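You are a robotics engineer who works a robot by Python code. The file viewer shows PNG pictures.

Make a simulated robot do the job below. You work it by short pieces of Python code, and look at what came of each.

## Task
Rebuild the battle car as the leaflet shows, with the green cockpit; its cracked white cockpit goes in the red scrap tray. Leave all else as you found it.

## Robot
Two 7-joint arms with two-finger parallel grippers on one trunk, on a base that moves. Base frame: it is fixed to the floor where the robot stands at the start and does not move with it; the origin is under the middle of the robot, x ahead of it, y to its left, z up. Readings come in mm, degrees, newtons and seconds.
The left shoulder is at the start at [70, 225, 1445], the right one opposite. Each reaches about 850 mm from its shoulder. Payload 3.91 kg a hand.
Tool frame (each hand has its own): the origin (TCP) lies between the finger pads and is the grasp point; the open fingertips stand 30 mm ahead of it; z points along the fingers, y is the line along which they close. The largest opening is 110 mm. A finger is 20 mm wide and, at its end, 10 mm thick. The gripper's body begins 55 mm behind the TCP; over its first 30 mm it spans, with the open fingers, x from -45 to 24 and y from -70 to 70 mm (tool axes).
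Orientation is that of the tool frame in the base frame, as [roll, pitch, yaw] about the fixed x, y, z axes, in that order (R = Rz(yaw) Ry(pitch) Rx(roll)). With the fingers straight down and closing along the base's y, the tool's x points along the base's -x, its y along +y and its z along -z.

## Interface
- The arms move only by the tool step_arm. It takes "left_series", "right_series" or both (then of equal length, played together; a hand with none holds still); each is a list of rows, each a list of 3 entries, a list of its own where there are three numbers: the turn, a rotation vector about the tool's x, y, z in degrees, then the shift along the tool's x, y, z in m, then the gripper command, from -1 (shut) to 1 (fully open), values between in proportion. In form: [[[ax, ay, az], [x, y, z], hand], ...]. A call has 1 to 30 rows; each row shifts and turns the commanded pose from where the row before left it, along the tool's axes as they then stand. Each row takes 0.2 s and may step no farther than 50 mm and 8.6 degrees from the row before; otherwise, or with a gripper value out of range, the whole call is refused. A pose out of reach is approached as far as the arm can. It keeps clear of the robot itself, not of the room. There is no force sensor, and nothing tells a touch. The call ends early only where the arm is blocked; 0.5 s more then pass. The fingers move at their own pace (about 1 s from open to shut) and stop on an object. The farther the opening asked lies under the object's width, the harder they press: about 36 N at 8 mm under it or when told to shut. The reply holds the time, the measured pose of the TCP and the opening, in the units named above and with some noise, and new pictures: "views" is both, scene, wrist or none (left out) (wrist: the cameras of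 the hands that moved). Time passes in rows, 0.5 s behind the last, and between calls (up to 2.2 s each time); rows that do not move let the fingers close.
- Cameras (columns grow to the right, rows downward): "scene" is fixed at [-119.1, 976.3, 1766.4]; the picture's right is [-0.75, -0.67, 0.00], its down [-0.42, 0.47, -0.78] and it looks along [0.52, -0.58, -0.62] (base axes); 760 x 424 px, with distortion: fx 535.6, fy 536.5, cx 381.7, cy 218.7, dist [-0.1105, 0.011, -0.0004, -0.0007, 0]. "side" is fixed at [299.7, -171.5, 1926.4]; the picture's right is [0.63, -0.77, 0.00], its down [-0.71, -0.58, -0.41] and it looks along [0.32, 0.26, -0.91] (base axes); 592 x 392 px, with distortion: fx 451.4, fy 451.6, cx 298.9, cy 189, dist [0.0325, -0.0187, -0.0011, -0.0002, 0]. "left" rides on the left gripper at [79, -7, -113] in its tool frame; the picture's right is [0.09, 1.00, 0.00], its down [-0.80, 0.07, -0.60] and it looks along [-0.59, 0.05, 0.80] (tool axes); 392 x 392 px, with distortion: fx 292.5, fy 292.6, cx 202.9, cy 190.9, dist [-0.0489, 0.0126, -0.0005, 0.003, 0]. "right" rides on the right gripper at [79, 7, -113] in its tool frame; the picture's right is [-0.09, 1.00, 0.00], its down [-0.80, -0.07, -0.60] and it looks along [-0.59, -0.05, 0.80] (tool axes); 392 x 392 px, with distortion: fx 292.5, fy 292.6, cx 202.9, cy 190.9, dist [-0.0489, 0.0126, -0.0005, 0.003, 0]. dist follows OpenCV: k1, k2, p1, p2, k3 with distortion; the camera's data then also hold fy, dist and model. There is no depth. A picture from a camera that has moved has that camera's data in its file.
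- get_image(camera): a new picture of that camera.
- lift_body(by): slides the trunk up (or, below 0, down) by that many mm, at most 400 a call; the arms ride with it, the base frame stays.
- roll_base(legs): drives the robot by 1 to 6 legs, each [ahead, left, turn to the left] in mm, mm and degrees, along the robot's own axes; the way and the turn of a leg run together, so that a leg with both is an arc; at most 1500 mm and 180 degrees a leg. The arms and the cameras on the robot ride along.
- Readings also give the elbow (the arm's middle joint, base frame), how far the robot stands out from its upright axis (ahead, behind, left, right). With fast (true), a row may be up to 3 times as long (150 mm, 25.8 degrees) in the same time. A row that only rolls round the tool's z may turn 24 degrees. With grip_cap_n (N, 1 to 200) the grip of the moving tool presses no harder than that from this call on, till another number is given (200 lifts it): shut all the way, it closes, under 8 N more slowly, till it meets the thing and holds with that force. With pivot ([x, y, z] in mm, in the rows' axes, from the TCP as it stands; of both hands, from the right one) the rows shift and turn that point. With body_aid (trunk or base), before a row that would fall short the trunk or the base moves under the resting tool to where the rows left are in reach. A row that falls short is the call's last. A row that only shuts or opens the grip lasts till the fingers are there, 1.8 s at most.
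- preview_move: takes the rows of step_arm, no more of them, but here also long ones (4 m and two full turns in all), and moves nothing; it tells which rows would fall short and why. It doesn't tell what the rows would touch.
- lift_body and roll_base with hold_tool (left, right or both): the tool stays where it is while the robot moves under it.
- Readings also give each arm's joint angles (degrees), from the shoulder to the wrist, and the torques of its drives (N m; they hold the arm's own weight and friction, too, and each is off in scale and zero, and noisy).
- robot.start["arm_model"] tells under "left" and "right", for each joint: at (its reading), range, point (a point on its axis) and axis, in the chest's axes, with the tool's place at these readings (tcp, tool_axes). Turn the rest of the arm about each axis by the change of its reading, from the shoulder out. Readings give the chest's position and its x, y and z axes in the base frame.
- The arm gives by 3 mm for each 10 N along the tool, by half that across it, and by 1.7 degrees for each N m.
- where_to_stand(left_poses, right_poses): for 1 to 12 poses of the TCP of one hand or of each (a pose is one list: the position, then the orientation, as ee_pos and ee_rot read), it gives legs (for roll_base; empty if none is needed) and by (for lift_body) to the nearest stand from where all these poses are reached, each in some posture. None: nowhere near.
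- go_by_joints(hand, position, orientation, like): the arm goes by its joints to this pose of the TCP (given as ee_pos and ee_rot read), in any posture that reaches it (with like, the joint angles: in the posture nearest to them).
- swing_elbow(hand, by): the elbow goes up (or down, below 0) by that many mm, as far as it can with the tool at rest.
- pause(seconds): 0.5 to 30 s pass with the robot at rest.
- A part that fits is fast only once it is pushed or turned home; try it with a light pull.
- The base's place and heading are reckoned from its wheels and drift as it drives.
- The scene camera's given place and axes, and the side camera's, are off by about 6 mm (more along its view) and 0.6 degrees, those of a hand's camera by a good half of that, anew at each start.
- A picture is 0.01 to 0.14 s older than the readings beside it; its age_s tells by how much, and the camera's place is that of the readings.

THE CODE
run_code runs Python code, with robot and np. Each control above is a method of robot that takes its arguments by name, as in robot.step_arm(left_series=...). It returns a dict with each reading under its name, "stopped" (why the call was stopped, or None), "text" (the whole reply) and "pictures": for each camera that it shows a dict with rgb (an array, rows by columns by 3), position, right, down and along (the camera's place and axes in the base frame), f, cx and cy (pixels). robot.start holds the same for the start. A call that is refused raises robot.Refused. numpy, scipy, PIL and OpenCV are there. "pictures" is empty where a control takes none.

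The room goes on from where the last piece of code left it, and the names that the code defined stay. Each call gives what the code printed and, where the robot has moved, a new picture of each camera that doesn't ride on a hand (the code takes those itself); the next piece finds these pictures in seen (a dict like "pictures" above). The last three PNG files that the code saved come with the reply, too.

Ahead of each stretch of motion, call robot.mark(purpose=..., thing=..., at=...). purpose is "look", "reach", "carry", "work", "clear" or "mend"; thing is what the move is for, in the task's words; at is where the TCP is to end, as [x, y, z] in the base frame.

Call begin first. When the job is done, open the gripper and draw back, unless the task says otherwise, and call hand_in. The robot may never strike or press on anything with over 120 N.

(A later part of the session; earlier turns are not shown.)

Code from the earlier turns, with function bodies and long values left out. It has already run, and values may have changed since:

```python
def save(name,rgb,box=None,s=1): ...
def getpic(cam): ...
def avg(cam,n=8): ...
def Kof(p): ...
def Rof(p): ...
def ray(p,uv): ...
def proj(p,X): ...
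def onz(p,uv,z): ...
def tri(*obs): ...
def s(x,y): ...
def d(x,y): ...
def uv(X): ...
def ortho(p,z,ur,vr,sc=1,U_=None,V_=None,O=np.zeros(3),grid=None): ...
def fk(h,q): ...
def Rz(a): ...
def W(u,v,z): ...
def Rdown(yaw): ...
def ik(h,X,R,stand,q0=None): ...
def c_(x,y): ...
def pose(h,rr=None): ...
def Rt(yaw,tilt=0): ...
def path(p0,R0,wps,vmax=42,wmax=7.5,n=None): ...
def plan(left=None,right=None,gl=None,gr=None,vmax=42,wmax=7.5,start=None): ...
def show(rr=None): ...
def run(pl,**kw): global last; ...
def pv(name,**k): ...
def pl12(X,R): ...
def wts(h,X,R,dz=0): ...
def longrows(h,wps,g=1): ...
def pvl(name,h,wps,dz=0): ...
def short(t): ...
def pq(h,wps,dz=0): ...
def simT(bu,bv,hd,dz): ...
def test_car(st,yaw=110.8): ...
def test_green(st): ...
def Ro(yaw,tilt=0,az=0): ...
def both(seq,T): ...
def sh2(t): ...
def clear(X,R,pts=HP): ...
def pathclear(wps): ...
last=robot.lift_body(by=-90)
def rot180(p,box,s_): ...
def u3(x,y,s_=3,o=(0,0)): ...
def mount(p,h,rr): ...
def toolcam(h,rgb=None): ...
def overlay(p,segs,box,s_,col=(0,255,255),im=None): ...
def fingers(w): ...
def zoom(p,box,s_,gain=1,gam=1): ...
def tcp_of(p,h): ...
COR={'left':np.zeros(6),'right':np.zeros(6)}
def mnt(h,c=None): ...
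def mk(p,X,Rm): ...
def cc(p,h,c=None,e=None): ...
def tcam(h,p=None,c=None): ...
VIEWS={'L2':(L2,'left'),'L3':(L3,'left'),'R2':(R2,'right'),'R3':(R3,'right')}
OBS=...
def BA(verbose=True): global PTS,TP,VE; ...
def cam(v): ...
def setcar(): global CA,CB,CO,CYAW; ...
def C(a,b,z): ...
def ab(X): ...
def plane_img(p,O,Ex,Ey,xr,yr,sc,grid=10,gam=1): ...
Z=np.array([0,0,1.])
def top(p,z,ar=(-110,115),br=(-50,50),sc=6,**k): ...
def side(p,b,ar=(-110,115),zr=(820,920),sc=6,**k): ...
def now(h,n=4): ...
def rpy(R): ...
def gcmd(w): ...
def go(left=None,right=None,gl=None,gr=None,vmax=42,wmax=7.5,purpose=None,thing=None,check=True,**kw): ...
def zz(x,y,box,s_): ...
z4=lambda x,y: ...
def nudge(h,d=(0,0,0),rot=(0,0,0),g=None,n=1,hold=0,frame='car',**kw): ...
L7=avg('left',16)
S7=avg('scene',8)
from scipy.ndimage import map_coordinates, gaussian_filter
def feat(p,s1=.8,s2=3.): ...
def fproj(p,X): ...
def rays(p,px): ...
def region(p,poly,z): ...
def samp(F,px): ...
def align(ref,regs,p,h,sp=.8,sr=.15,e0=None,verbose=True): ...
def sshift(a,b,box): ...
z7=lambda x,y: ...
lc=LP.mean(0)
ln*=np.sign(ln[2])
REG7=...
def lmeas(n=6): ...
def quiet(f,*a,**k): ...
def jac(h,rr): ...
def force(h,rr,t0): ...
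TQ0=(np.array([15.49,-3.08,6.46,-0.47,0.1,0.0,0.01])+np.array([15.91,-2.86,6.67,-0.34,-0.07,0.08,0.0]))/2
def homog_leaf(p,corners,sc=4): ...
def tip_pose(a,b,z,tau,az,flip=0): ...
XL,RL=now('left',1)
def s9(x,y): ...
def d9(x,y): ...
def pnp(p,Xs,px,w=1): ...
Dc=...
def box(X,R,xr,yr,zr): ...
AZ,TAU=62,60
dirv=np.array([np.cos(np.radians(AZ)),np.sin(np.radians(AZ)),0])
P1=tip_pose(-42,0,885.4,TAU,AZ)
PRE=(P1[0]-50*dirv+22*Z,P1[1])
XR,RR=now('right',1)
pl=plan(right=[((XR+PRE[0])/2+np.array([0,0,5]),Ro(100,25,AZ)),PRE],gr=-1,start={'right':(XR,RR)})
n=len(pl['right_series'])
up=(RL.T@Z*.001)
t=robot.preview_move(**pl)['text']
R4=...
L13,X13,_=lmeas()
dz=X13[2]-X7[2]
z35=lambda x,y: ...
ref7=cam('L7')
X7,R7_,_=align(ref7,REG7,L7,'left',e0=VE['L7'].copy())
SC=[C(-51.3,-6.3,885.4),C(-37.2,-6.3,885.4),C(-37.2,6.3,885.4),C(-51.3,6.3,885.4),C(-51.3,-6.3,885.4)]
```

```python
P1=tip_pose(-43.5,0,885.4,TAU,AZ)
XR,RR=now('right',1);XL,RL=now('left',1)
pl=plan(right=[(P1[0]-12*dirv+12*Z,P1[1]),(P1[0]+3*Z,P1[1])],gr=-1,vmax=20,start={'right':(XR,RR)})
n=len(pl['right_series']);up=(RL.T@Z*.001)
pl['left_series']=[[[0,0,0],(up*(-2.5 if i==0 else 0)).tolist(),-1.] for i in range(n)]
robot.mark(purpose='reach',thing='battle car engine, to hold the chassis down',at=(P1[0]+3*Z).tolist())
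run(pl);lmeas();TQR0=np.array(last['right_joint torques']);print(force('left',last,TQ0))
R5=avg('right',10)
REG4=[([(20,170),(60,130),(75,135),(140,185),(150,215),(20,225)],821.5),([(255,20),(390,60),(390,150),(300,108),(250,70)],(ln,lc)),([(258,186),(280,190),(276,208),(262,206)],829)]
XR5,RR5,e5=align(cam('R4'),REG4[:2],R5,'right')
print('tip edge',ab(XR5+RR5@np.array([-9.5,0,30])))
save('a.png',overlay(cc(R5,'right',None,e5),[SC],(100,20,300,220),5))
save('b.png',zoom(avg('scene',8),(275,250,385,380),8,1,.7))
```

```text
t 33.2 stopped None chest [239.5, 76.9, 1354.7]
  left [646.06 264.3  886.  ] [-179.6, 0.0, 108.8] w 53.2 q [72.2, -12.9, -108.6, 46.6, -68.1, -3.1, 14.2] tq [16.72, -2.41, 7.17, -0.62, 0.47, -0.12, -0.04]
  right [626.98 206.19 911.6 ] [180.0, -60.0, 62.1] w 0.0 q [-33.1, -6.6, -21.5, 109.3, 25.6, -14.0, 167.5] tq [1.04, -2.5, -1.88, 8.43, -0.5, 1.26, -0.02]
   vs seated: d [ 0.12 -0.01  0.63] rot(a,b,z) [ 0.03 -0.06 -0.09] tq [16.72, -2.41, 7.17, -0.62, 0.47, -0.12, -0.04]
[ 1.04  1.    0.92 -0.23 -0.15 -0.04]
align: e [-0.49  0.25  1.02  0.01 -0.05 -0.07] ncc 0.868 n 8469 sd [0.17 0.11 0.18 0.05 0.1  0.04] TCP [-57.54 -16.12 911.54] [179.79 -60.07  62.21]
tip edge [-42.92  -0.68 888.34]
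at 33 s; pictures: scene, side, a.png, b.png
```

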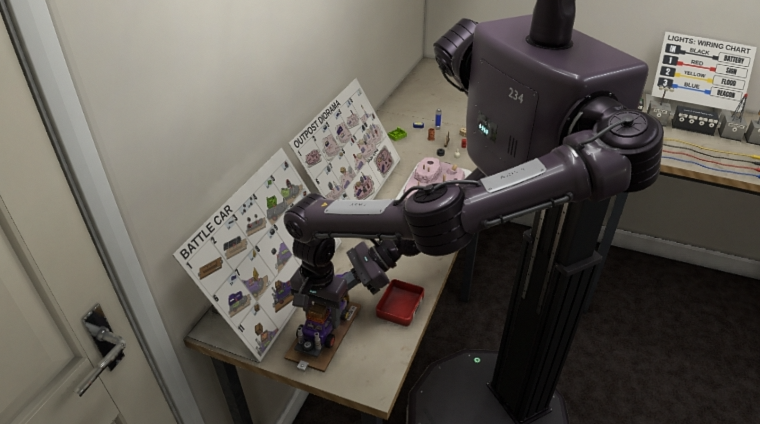

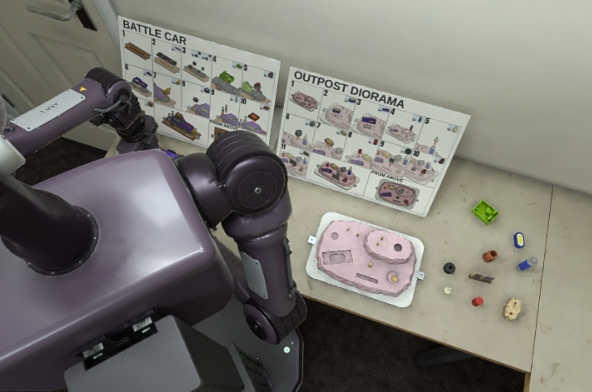

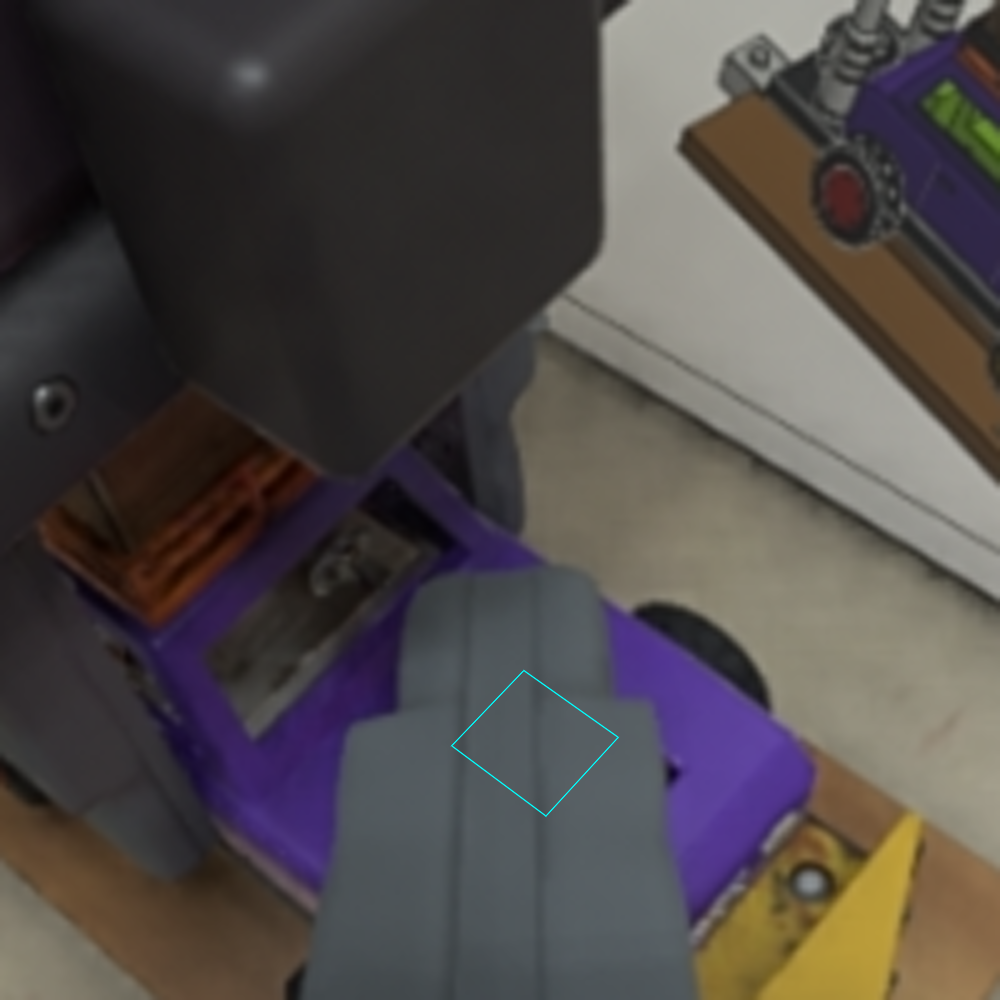

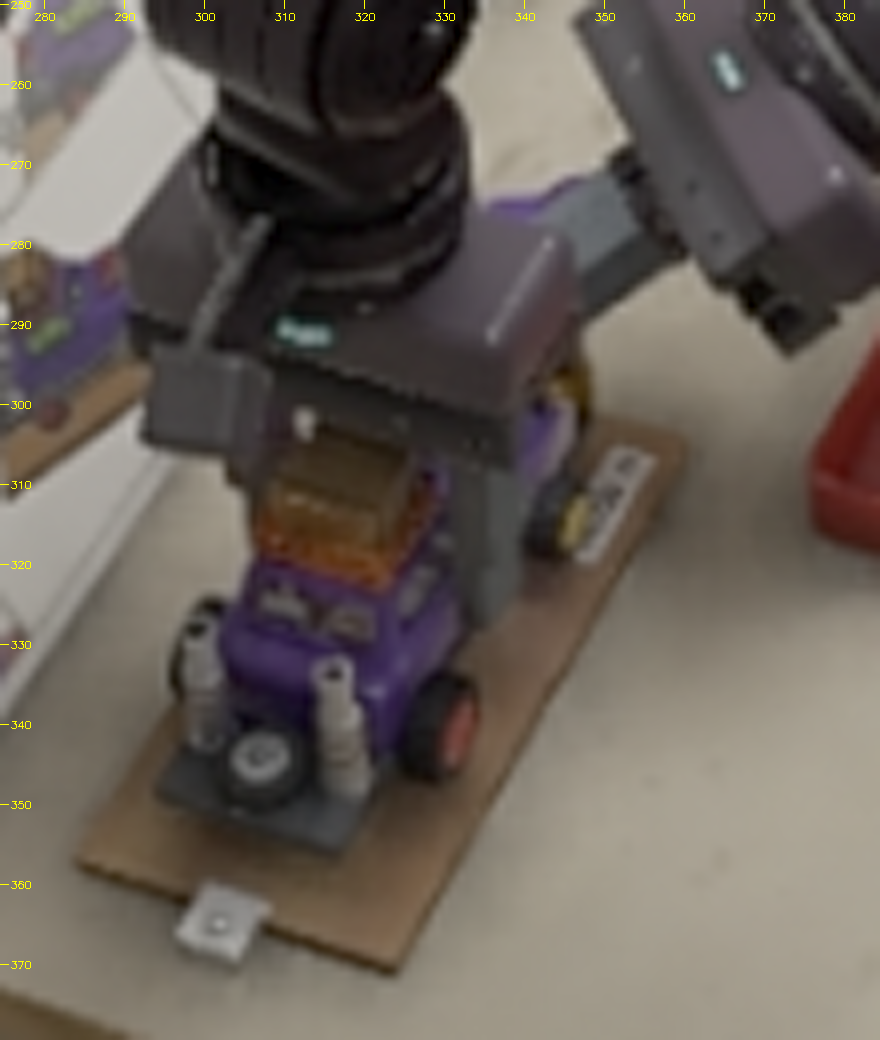

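```python
robot.mark(purpose='work',thing='battle car chassis, held down by its engine',at=P1[0].tolist())
quiet(nudge,'right',-10.5*Z+1.5*dirv,n=4,frame='base')
print('right force',force('right',last,TQR0));lmeas();print('left force',force('left',last,TQ0))
R6=avg('right',6);XR6,RR6,e6=align(cam('R4'),REG4[:2],R6,'right');print('tip edge',ab(XR6+RR6@np.array([-9.5,0,30])))
save('a.png',zoom(R6,(100,20,300,220),5))
```

```text
right force [  2.85   3.11 -11.48   0.93  -1.09  -0.3 ]
   vs seated: d [-0.14  0.16  0.19] rot(a,b,z) [ 0.08  0.09 -0.02] tq [16.63, -3.09, 7.18, -0.43, -0.17, 0.18, -0.04]
left force [ 0.26 -0.49  3.05  0.07 -0.15 -0.04]
align: e [-0.72 -0.58  1.02 -0.14 -0.2  -0.16] ncc 0.835 n 8469 sd [0.19 0.15 0.24 0.07 0.13 0.05] TCP [-55.05 -15.33 907.64] [179.8  -60.95  62.17]
tip edge [-40.2    0.38 884.77]
at 34 s; pictures: scene, side, a.png
```

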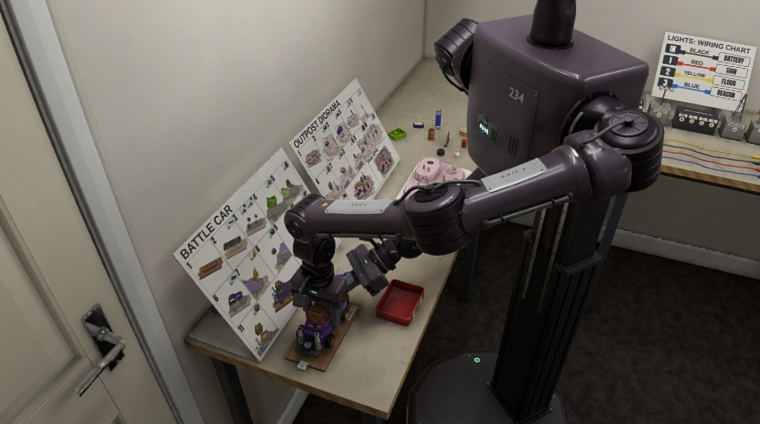

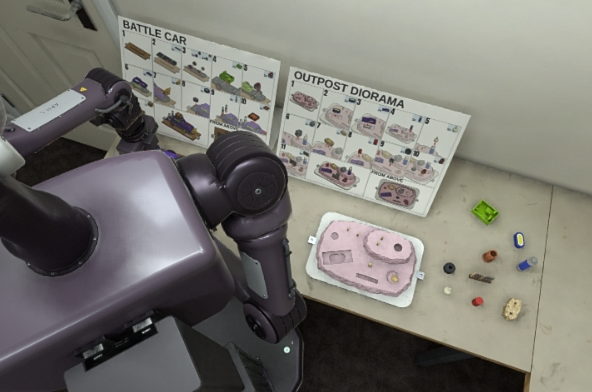

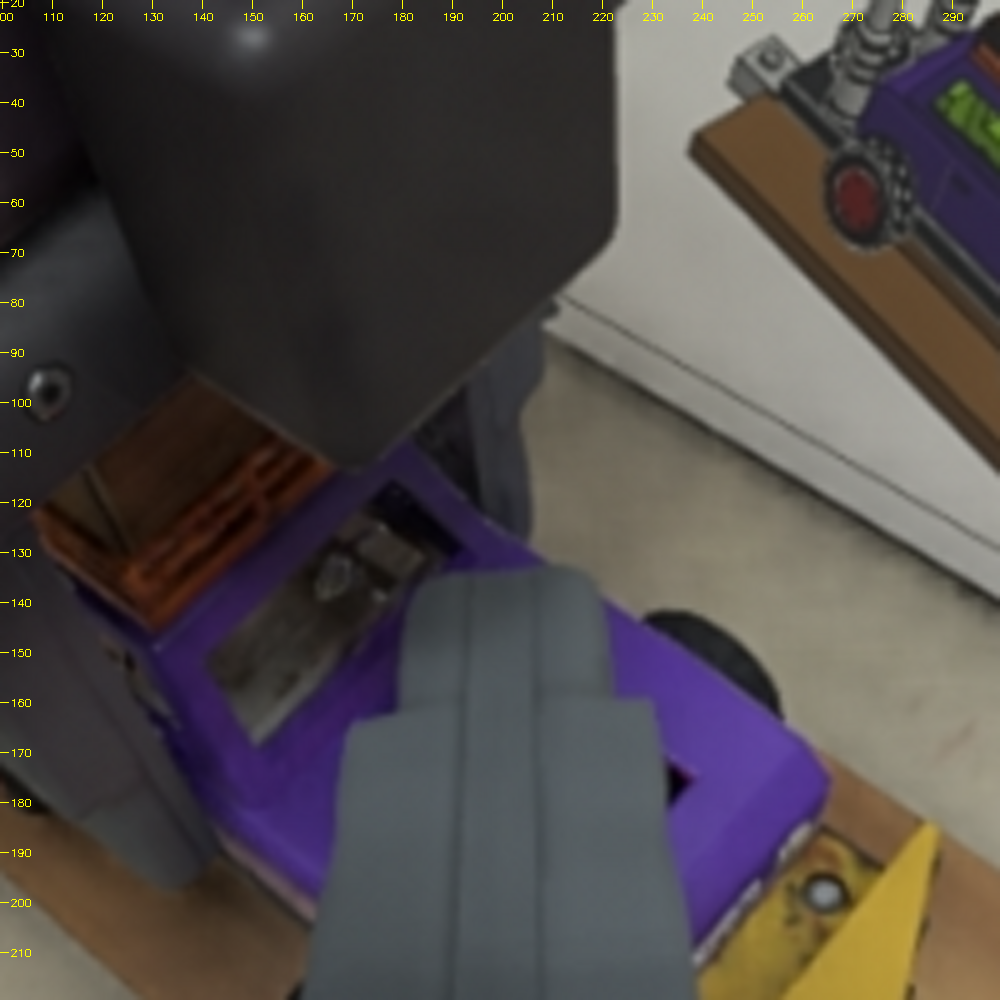

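```python
def pforce(h,rr,t0,pt):
    J=jac(h,rr);X,R=pose(h,rr);r_=R@np.array(pt)/1000
    Jp=J[:,:3]+np.cross(J[:,3:],r_);dt=np.array(rr[h+'_joint torques'])-np.array(t0);w=1/np.array([.6,.6,.5,.4,.25,.25,.1])
    f=np.linalg.lstsq(Jp*w[:,None],dt*w,rcond=None)[0];return np.array([CA,CB,Z])@f,dt,dt-Jp@f
print(pforce('right',last,TQR0,[-9.5,0,30]));show()
```

```text
(array([  1.43,   2.45, -13.78]), array([-3.18,  0.9 ,  1.59, -5.76,  1.13, -2.93,  0.01]), array([ 0.72, -0.38, -0.4 ,  0.45,  0.33, -0.74,  0.02]))
t 34.3 stopped None chest [238.6, 74.5, 1355.6]
  left [645.93 264.25 885.6 ] [-179.6, -0.1, 108.8] w 53.2 q [72.1, -13.2, -108.7, 46.2, -68.0, -3.0, 14.0] tq [16.63, -3.09, 7.18, -0.43, -0.17, 0.18, -0.04]
  right [627.02 209.39 907.6 ] [-179.9, -60.9, 62.1] w 0.0 q [-32.5, -6.5, -21.0, 107.9, 24.8, -12.4, 168.3] tq [-2.14, -1.6, -0.29, 2.67, 0.63, -1.67, -0.01]
at 34 s; pictures: none, as the robot has not moved
```

```python
def rowsfor(h,ds,g):
    X,R=now(h,1);return [[[0,0,0],(R.T@np.array(d_,float)/1000).tolist(),float(g)] for d_ in ds]
O3=np.zeros(3)
robot.mark(purpose='work',thing='battle car body, pulled off the chassis',at=C(0.5,0,892).tolist())
quiet(run,{'right_series':rowsfor('right',[-2.5*Z-.5*dirv]*3+[O3]*4,-1),'left_series':rowsfor('left',[O3]*3+[1.75*Z]*4,-1)})
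print('right force',pforce('right',last,TQR0,[-9.5,0,30])[0]);L16,X16,_=lmeas();print('left force',force('left',last,TQ0))
S16=avg('scene',10);print('deck shift px',sshift(S7,S16,(297,338,321,352)))
save('a.png',zoom(L16,(100,0,320,240),5));save('b.png',zoom(avg('right',6),(100,20,300,220),5))
```

```text
right force [  6.14   4.39 -28.44]
   vs seated: d [0.37 0.97 8.29] rot(a,b,z) [-0.26  0.03 -0.08] tq [16.44, -2.53, 6.48, -0.43, -0.07, 0.02, 0.01]
left force [ 0.6  -0.74  1.4  -0.12 -0.07 -0.  ]
deck shift px [-0.18 -0.03]
at 37 s; pictures: scene, side, a.png, b.png
```

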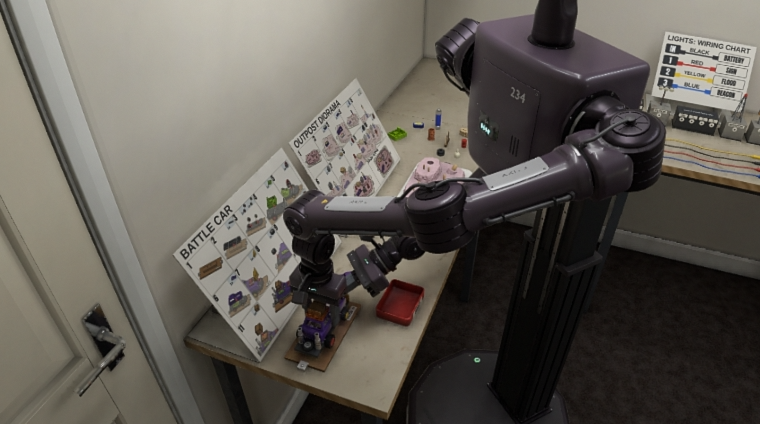

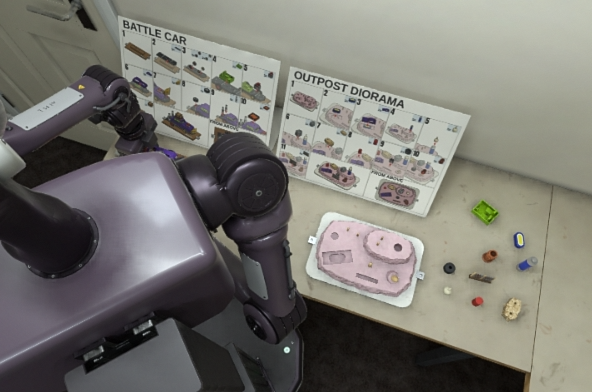

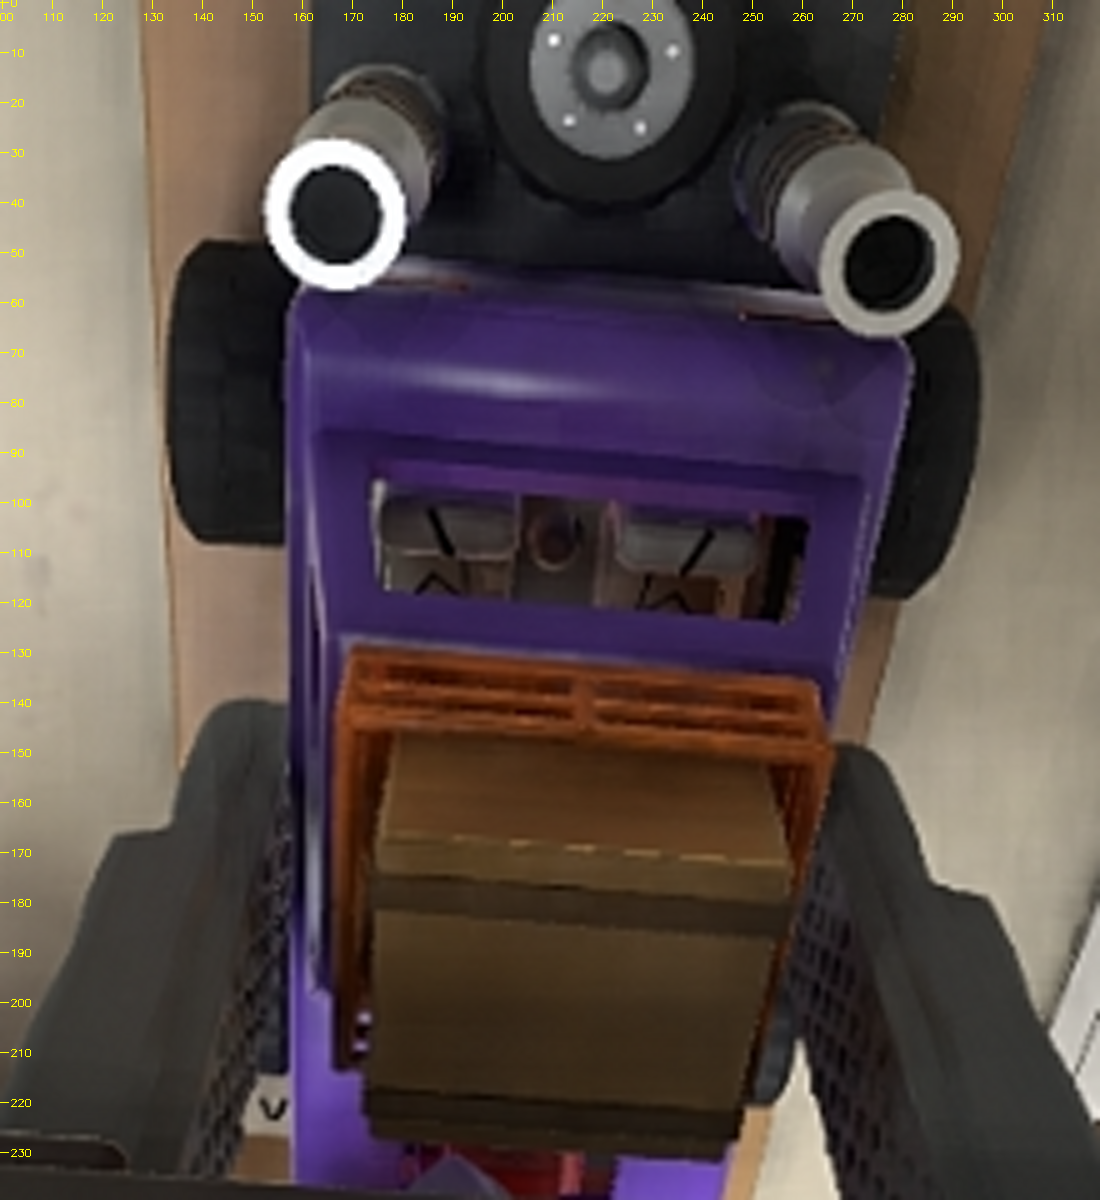

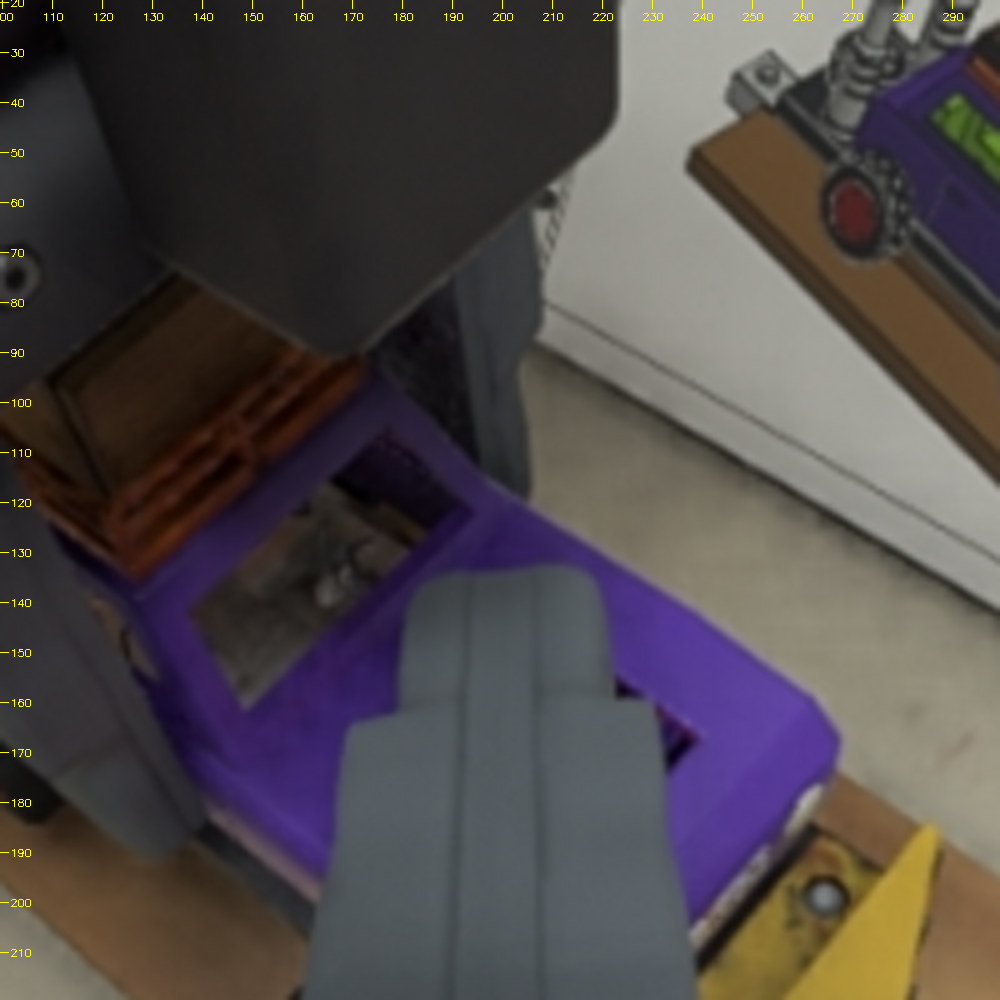

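```python
robot.mark(purpose='carry',thing='battle car body',at=C(0.5,0,912).tolist())
dr=[5*Z,7*Z+dirv,7*Z,4*Z-8*dirv,5*Z-16*dirv,5*Z-18*dirv,4*Z-12*dirv,2*Z-5*dirv,O3,O3]
dl=[O3]*5+[2*Z,3*Z,5*Z,5*Z,3*Z]
quiet(run,{'right_series':rowsfor('right',dr,-1),'left_series':rowsfor('left',dl,-1)})
L17,X17,_=lmeas(10);print('left force',force('left',last,TQ0))
S17=avg('scene',10);print('deck shift px',sshift(S7,S17,(297,338,321,352)))
R7=avg('right',10)
save('a.png',zoom(L17,(100,0,320,240),5));save('b.png',zoom(R7,(40,0,320,220),5,1,.7));save('c.png',zoom(S17,(275,270,365,380),9,1,.7))
```

```text
vs seated: d [ 0.02  1.19 24.78] rot(a,b,z) [-0.29  0.19  0.04] tq [16.11, -1.49, 7.51, -0.01, -0.04, -0.06, 0.04]
left force [ 0.63 -2.82  2.62 -0.69 -0.13  0.04]
deck shift px [-0.2 -0. ]
at 39 s; pictures: scene, side, a.png, b.png, c.png
```

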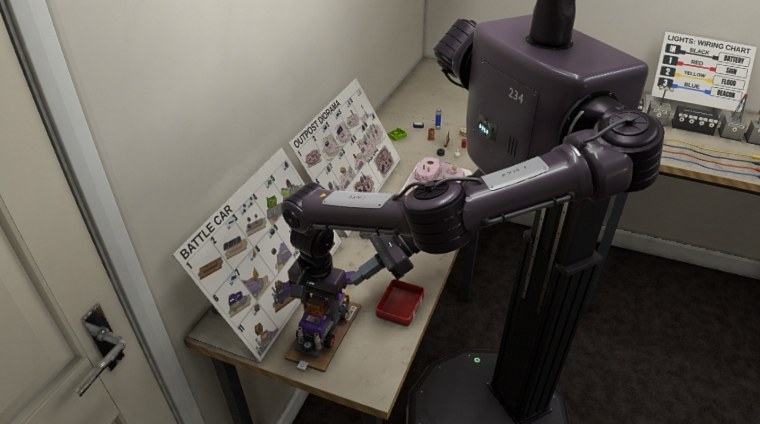

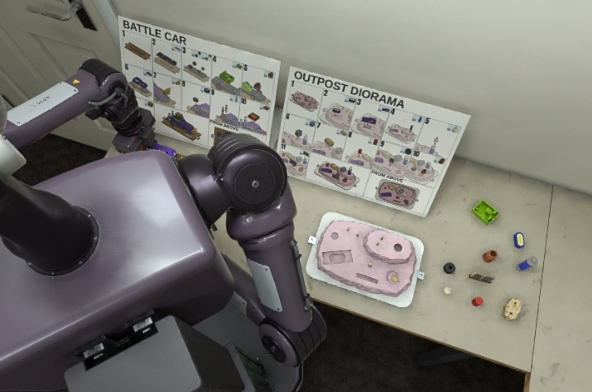

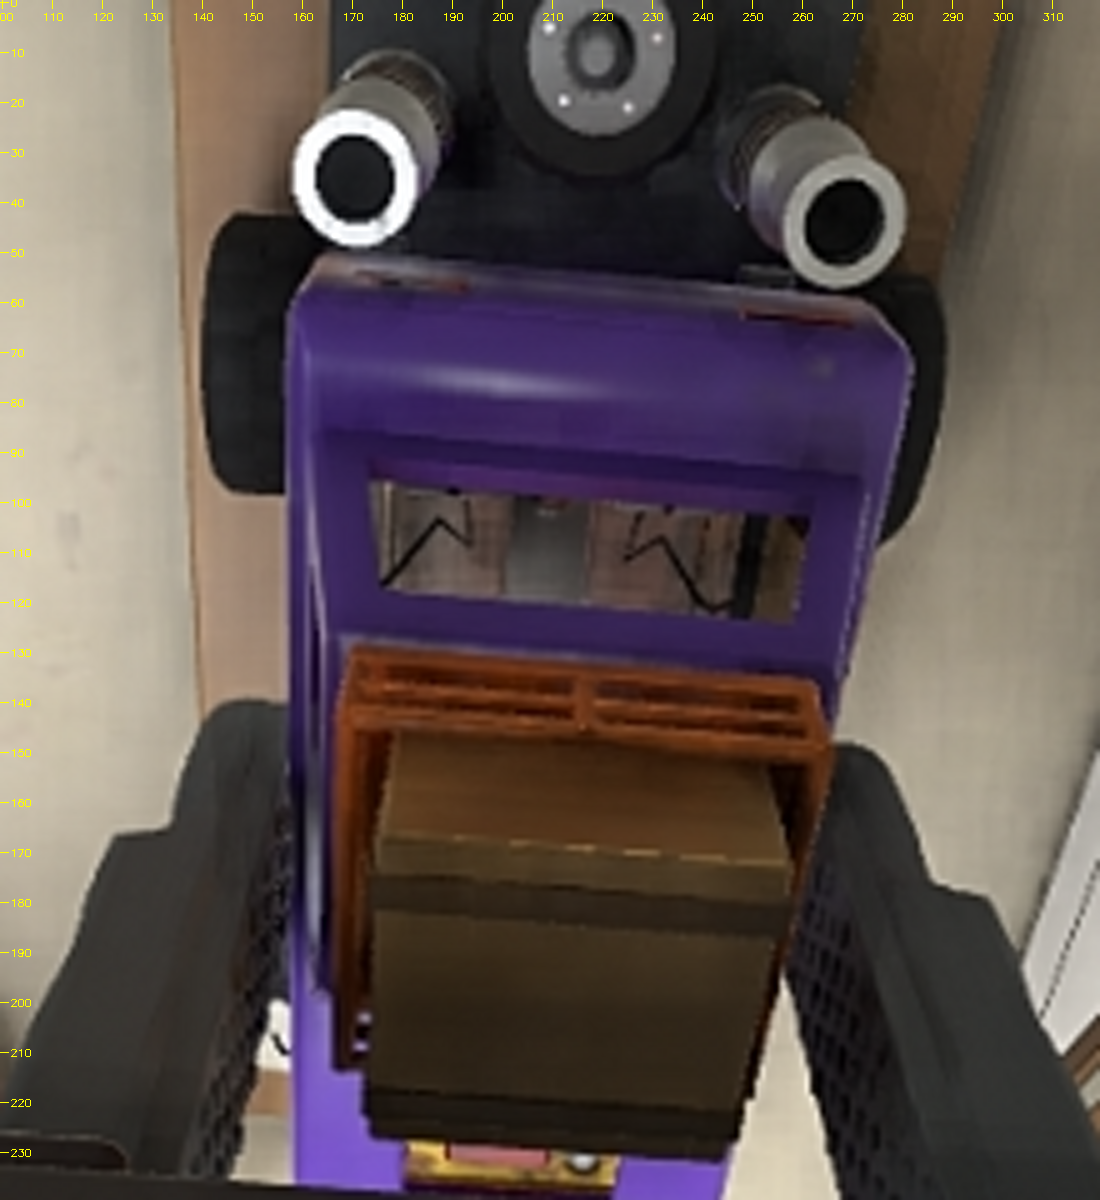

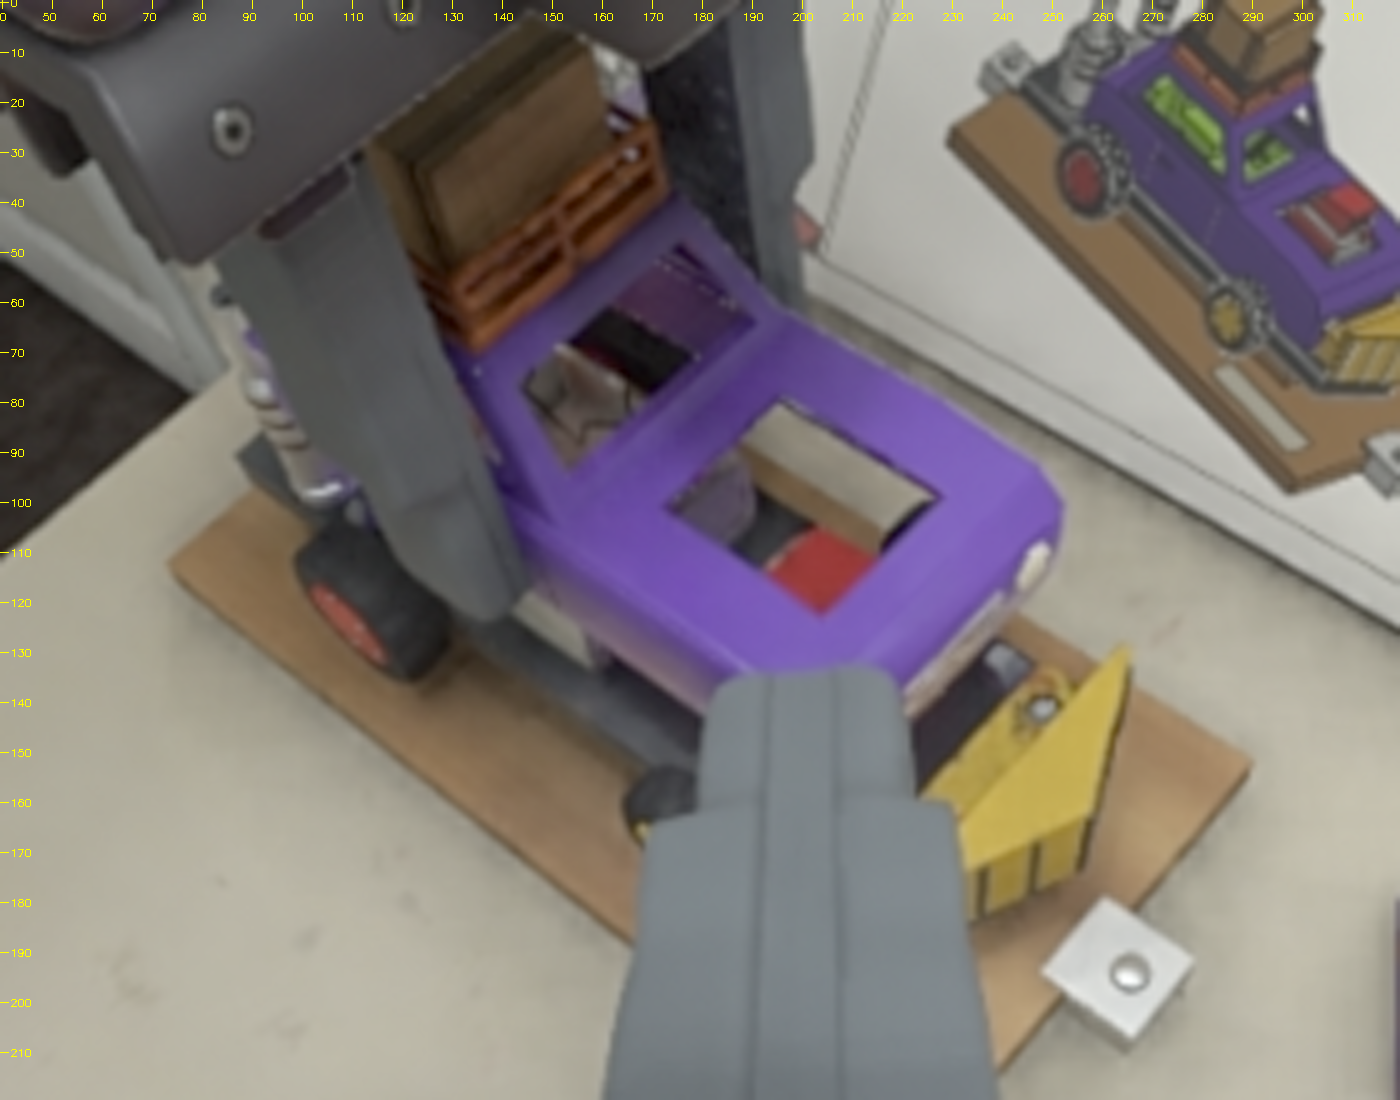

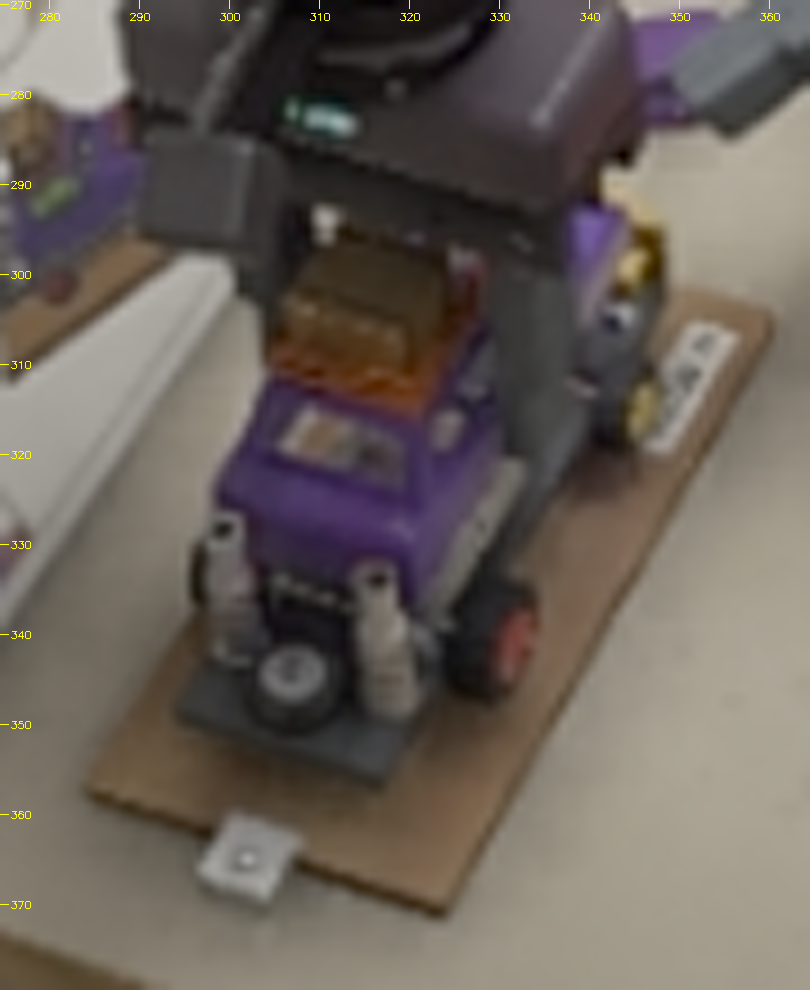

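```python
def sweep(va,vb,ar,br,zs,sc=1):
    o=[]
    for z in zs:
        A,B=[top(v,z,ar,br,sc,grid=0).astype(np.float32).mean(-1) for v in (va,vb)]
        A,B=[gaussian_filter(x,1.)-gaussian_filter(x,5) for x in (A,B)]
        o.append(np.corrcoef(A[6:-6,6:-6].ravel(),B[6:-6,6:-6].ravel())[0,1])
    return dict(zip(zs.tolist(),np.round(o,2).tolist()))
zs=np.arange(816,827.,1)
print(sweep(cam('L7'),cam('R4'),(-25,55),(60,125),zs));print(sweep(cam('L4'),cam('R2'),(-10,55),(60,125),zs))
save('a.png',np.vstack([top(cam('R2'),821,(-120,160),(20,230),3,grid=20),]))
save('b.png',top(Dc,821,(-220,180),(-80,240),3,grid=20))
```

```text
{816.0: 0.01, 817.0: 0.01, 818.0: 0.04, 819.0: 0.08, 820.0: 0.11, 821.0: 0.11, 822.0: 0.08, 823.0: 0.04, 824.0: 0.01, 825.0: -0.0, 826.0: -0.01}
{816.0: 0.32, 817.0: 0.47, 818.0: 0.64, 819.0: 0.78, 820.0: 0.88, 821.0: 0.9, 822.0: 0.84, 823.0: 0.72, 824.0: 0.58, 825.0: 0.42, 826.0: 0.3}
at 39 s; pictures: a.png, b.png
```

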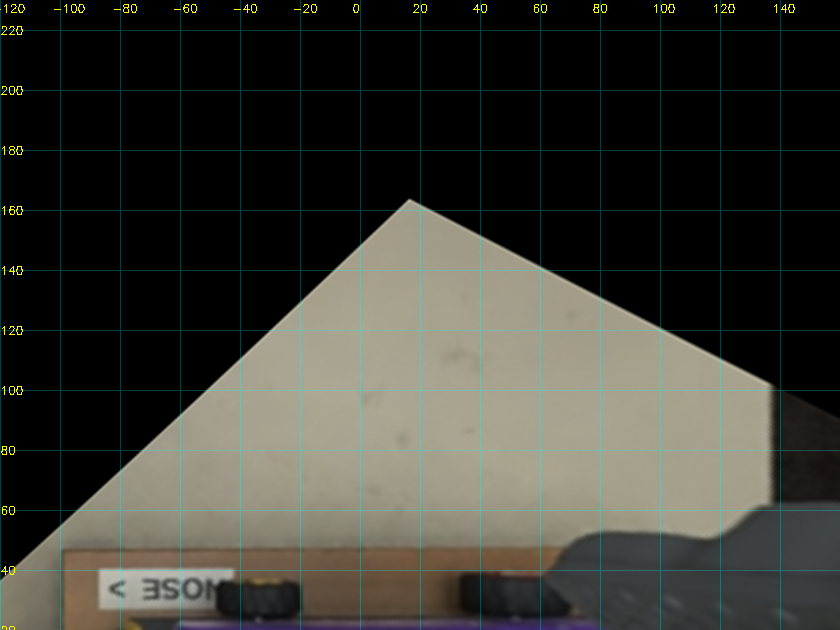

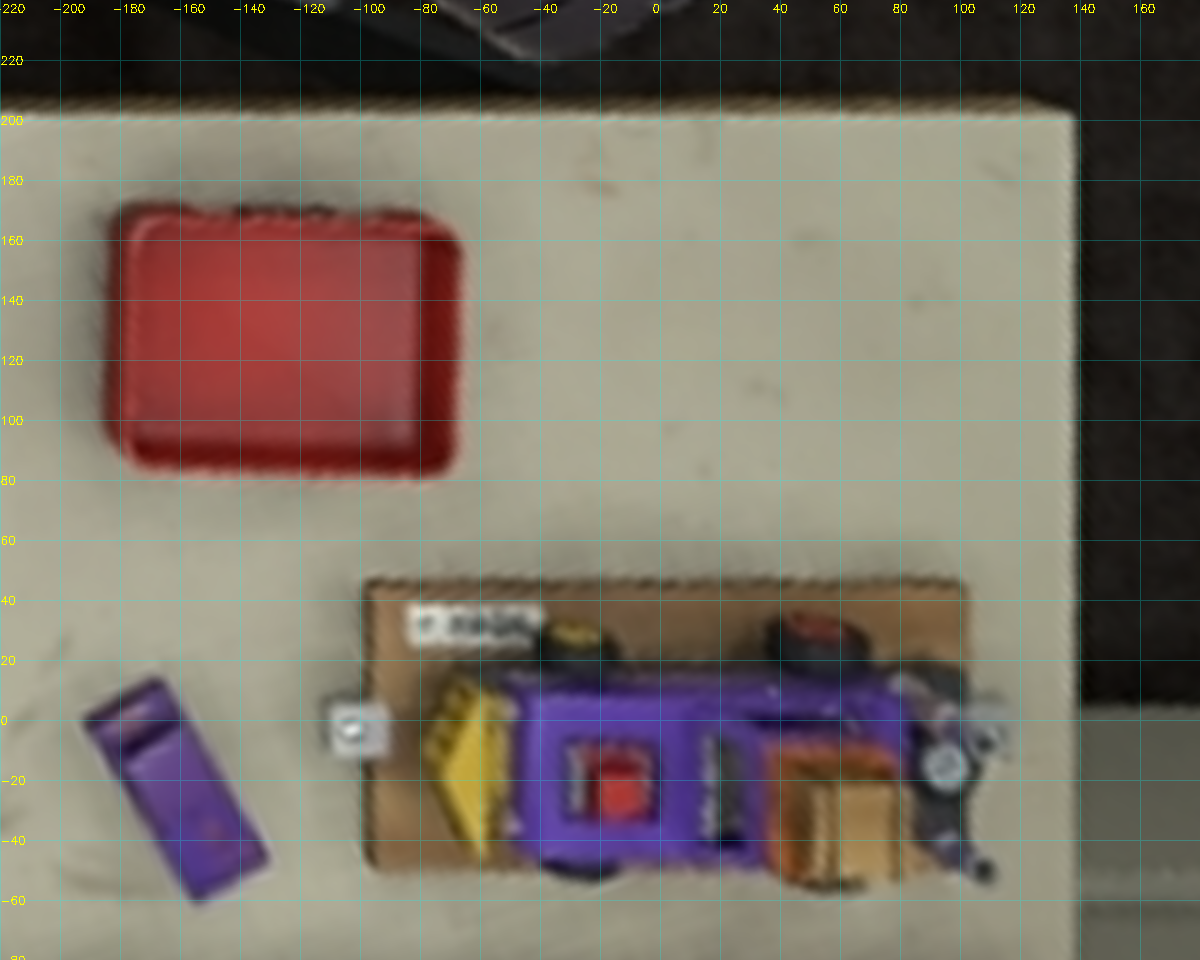

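```python
ZT=820.6
RB=R7_.copy()
go(left=[(C(.5,0,940),RB),(C(10,-3,951),RB),(C(38,-35,950),RB),(C(45,-105,925),RB),(C(45,-125,890),RB),(C(45,-125,861),RB)],gl=-1,vmax=32,purpose='carry',thing='battle car body, to wait on the table')
TQ1=np.array(last['left_joint torques'])
L18=avg('left',8);R8=avg('right',12)
save('a.png',zoom(L18,(0,0,392,250),3));save('b.png',zoom(R8,(60,20,300,220),6,1,.7));save('c.png',zoom(avg('scene',8),(275,270,420,400),8,1,.7))
```

```text
rows 10
t 42.4 stopped None chest [239.2, 77.0, 1354.1]
  left [521.35 314.46 862.1 ] [-179.6, 0.0, 108.7] w 53.2 q [71.0, 14.3, -108.5, 80.2, -64.2, -14.3, 18.1] tq [14.65, -0.69, 8.51, 1.14, -0.07, 0.03, 0.01]
  right [583.64 169.81 934.5 ] [179.7, -59.9, 62.3] w 0.0 q [-44.1, -4.6, -25.9, 118.4, 28.1, -10.7, 164.9] tq [-0.51, -2.12, -2.2, 8.32, -0.5, 1.13, -0.06]
left car frame [  44.68 -125.59  863.19] err [-0.32 -0.59  2.19] rot err [ 0.12 -0.12 -0.13]
at 42 s; pictures: scene, side, a.png, b.png, c.png
```

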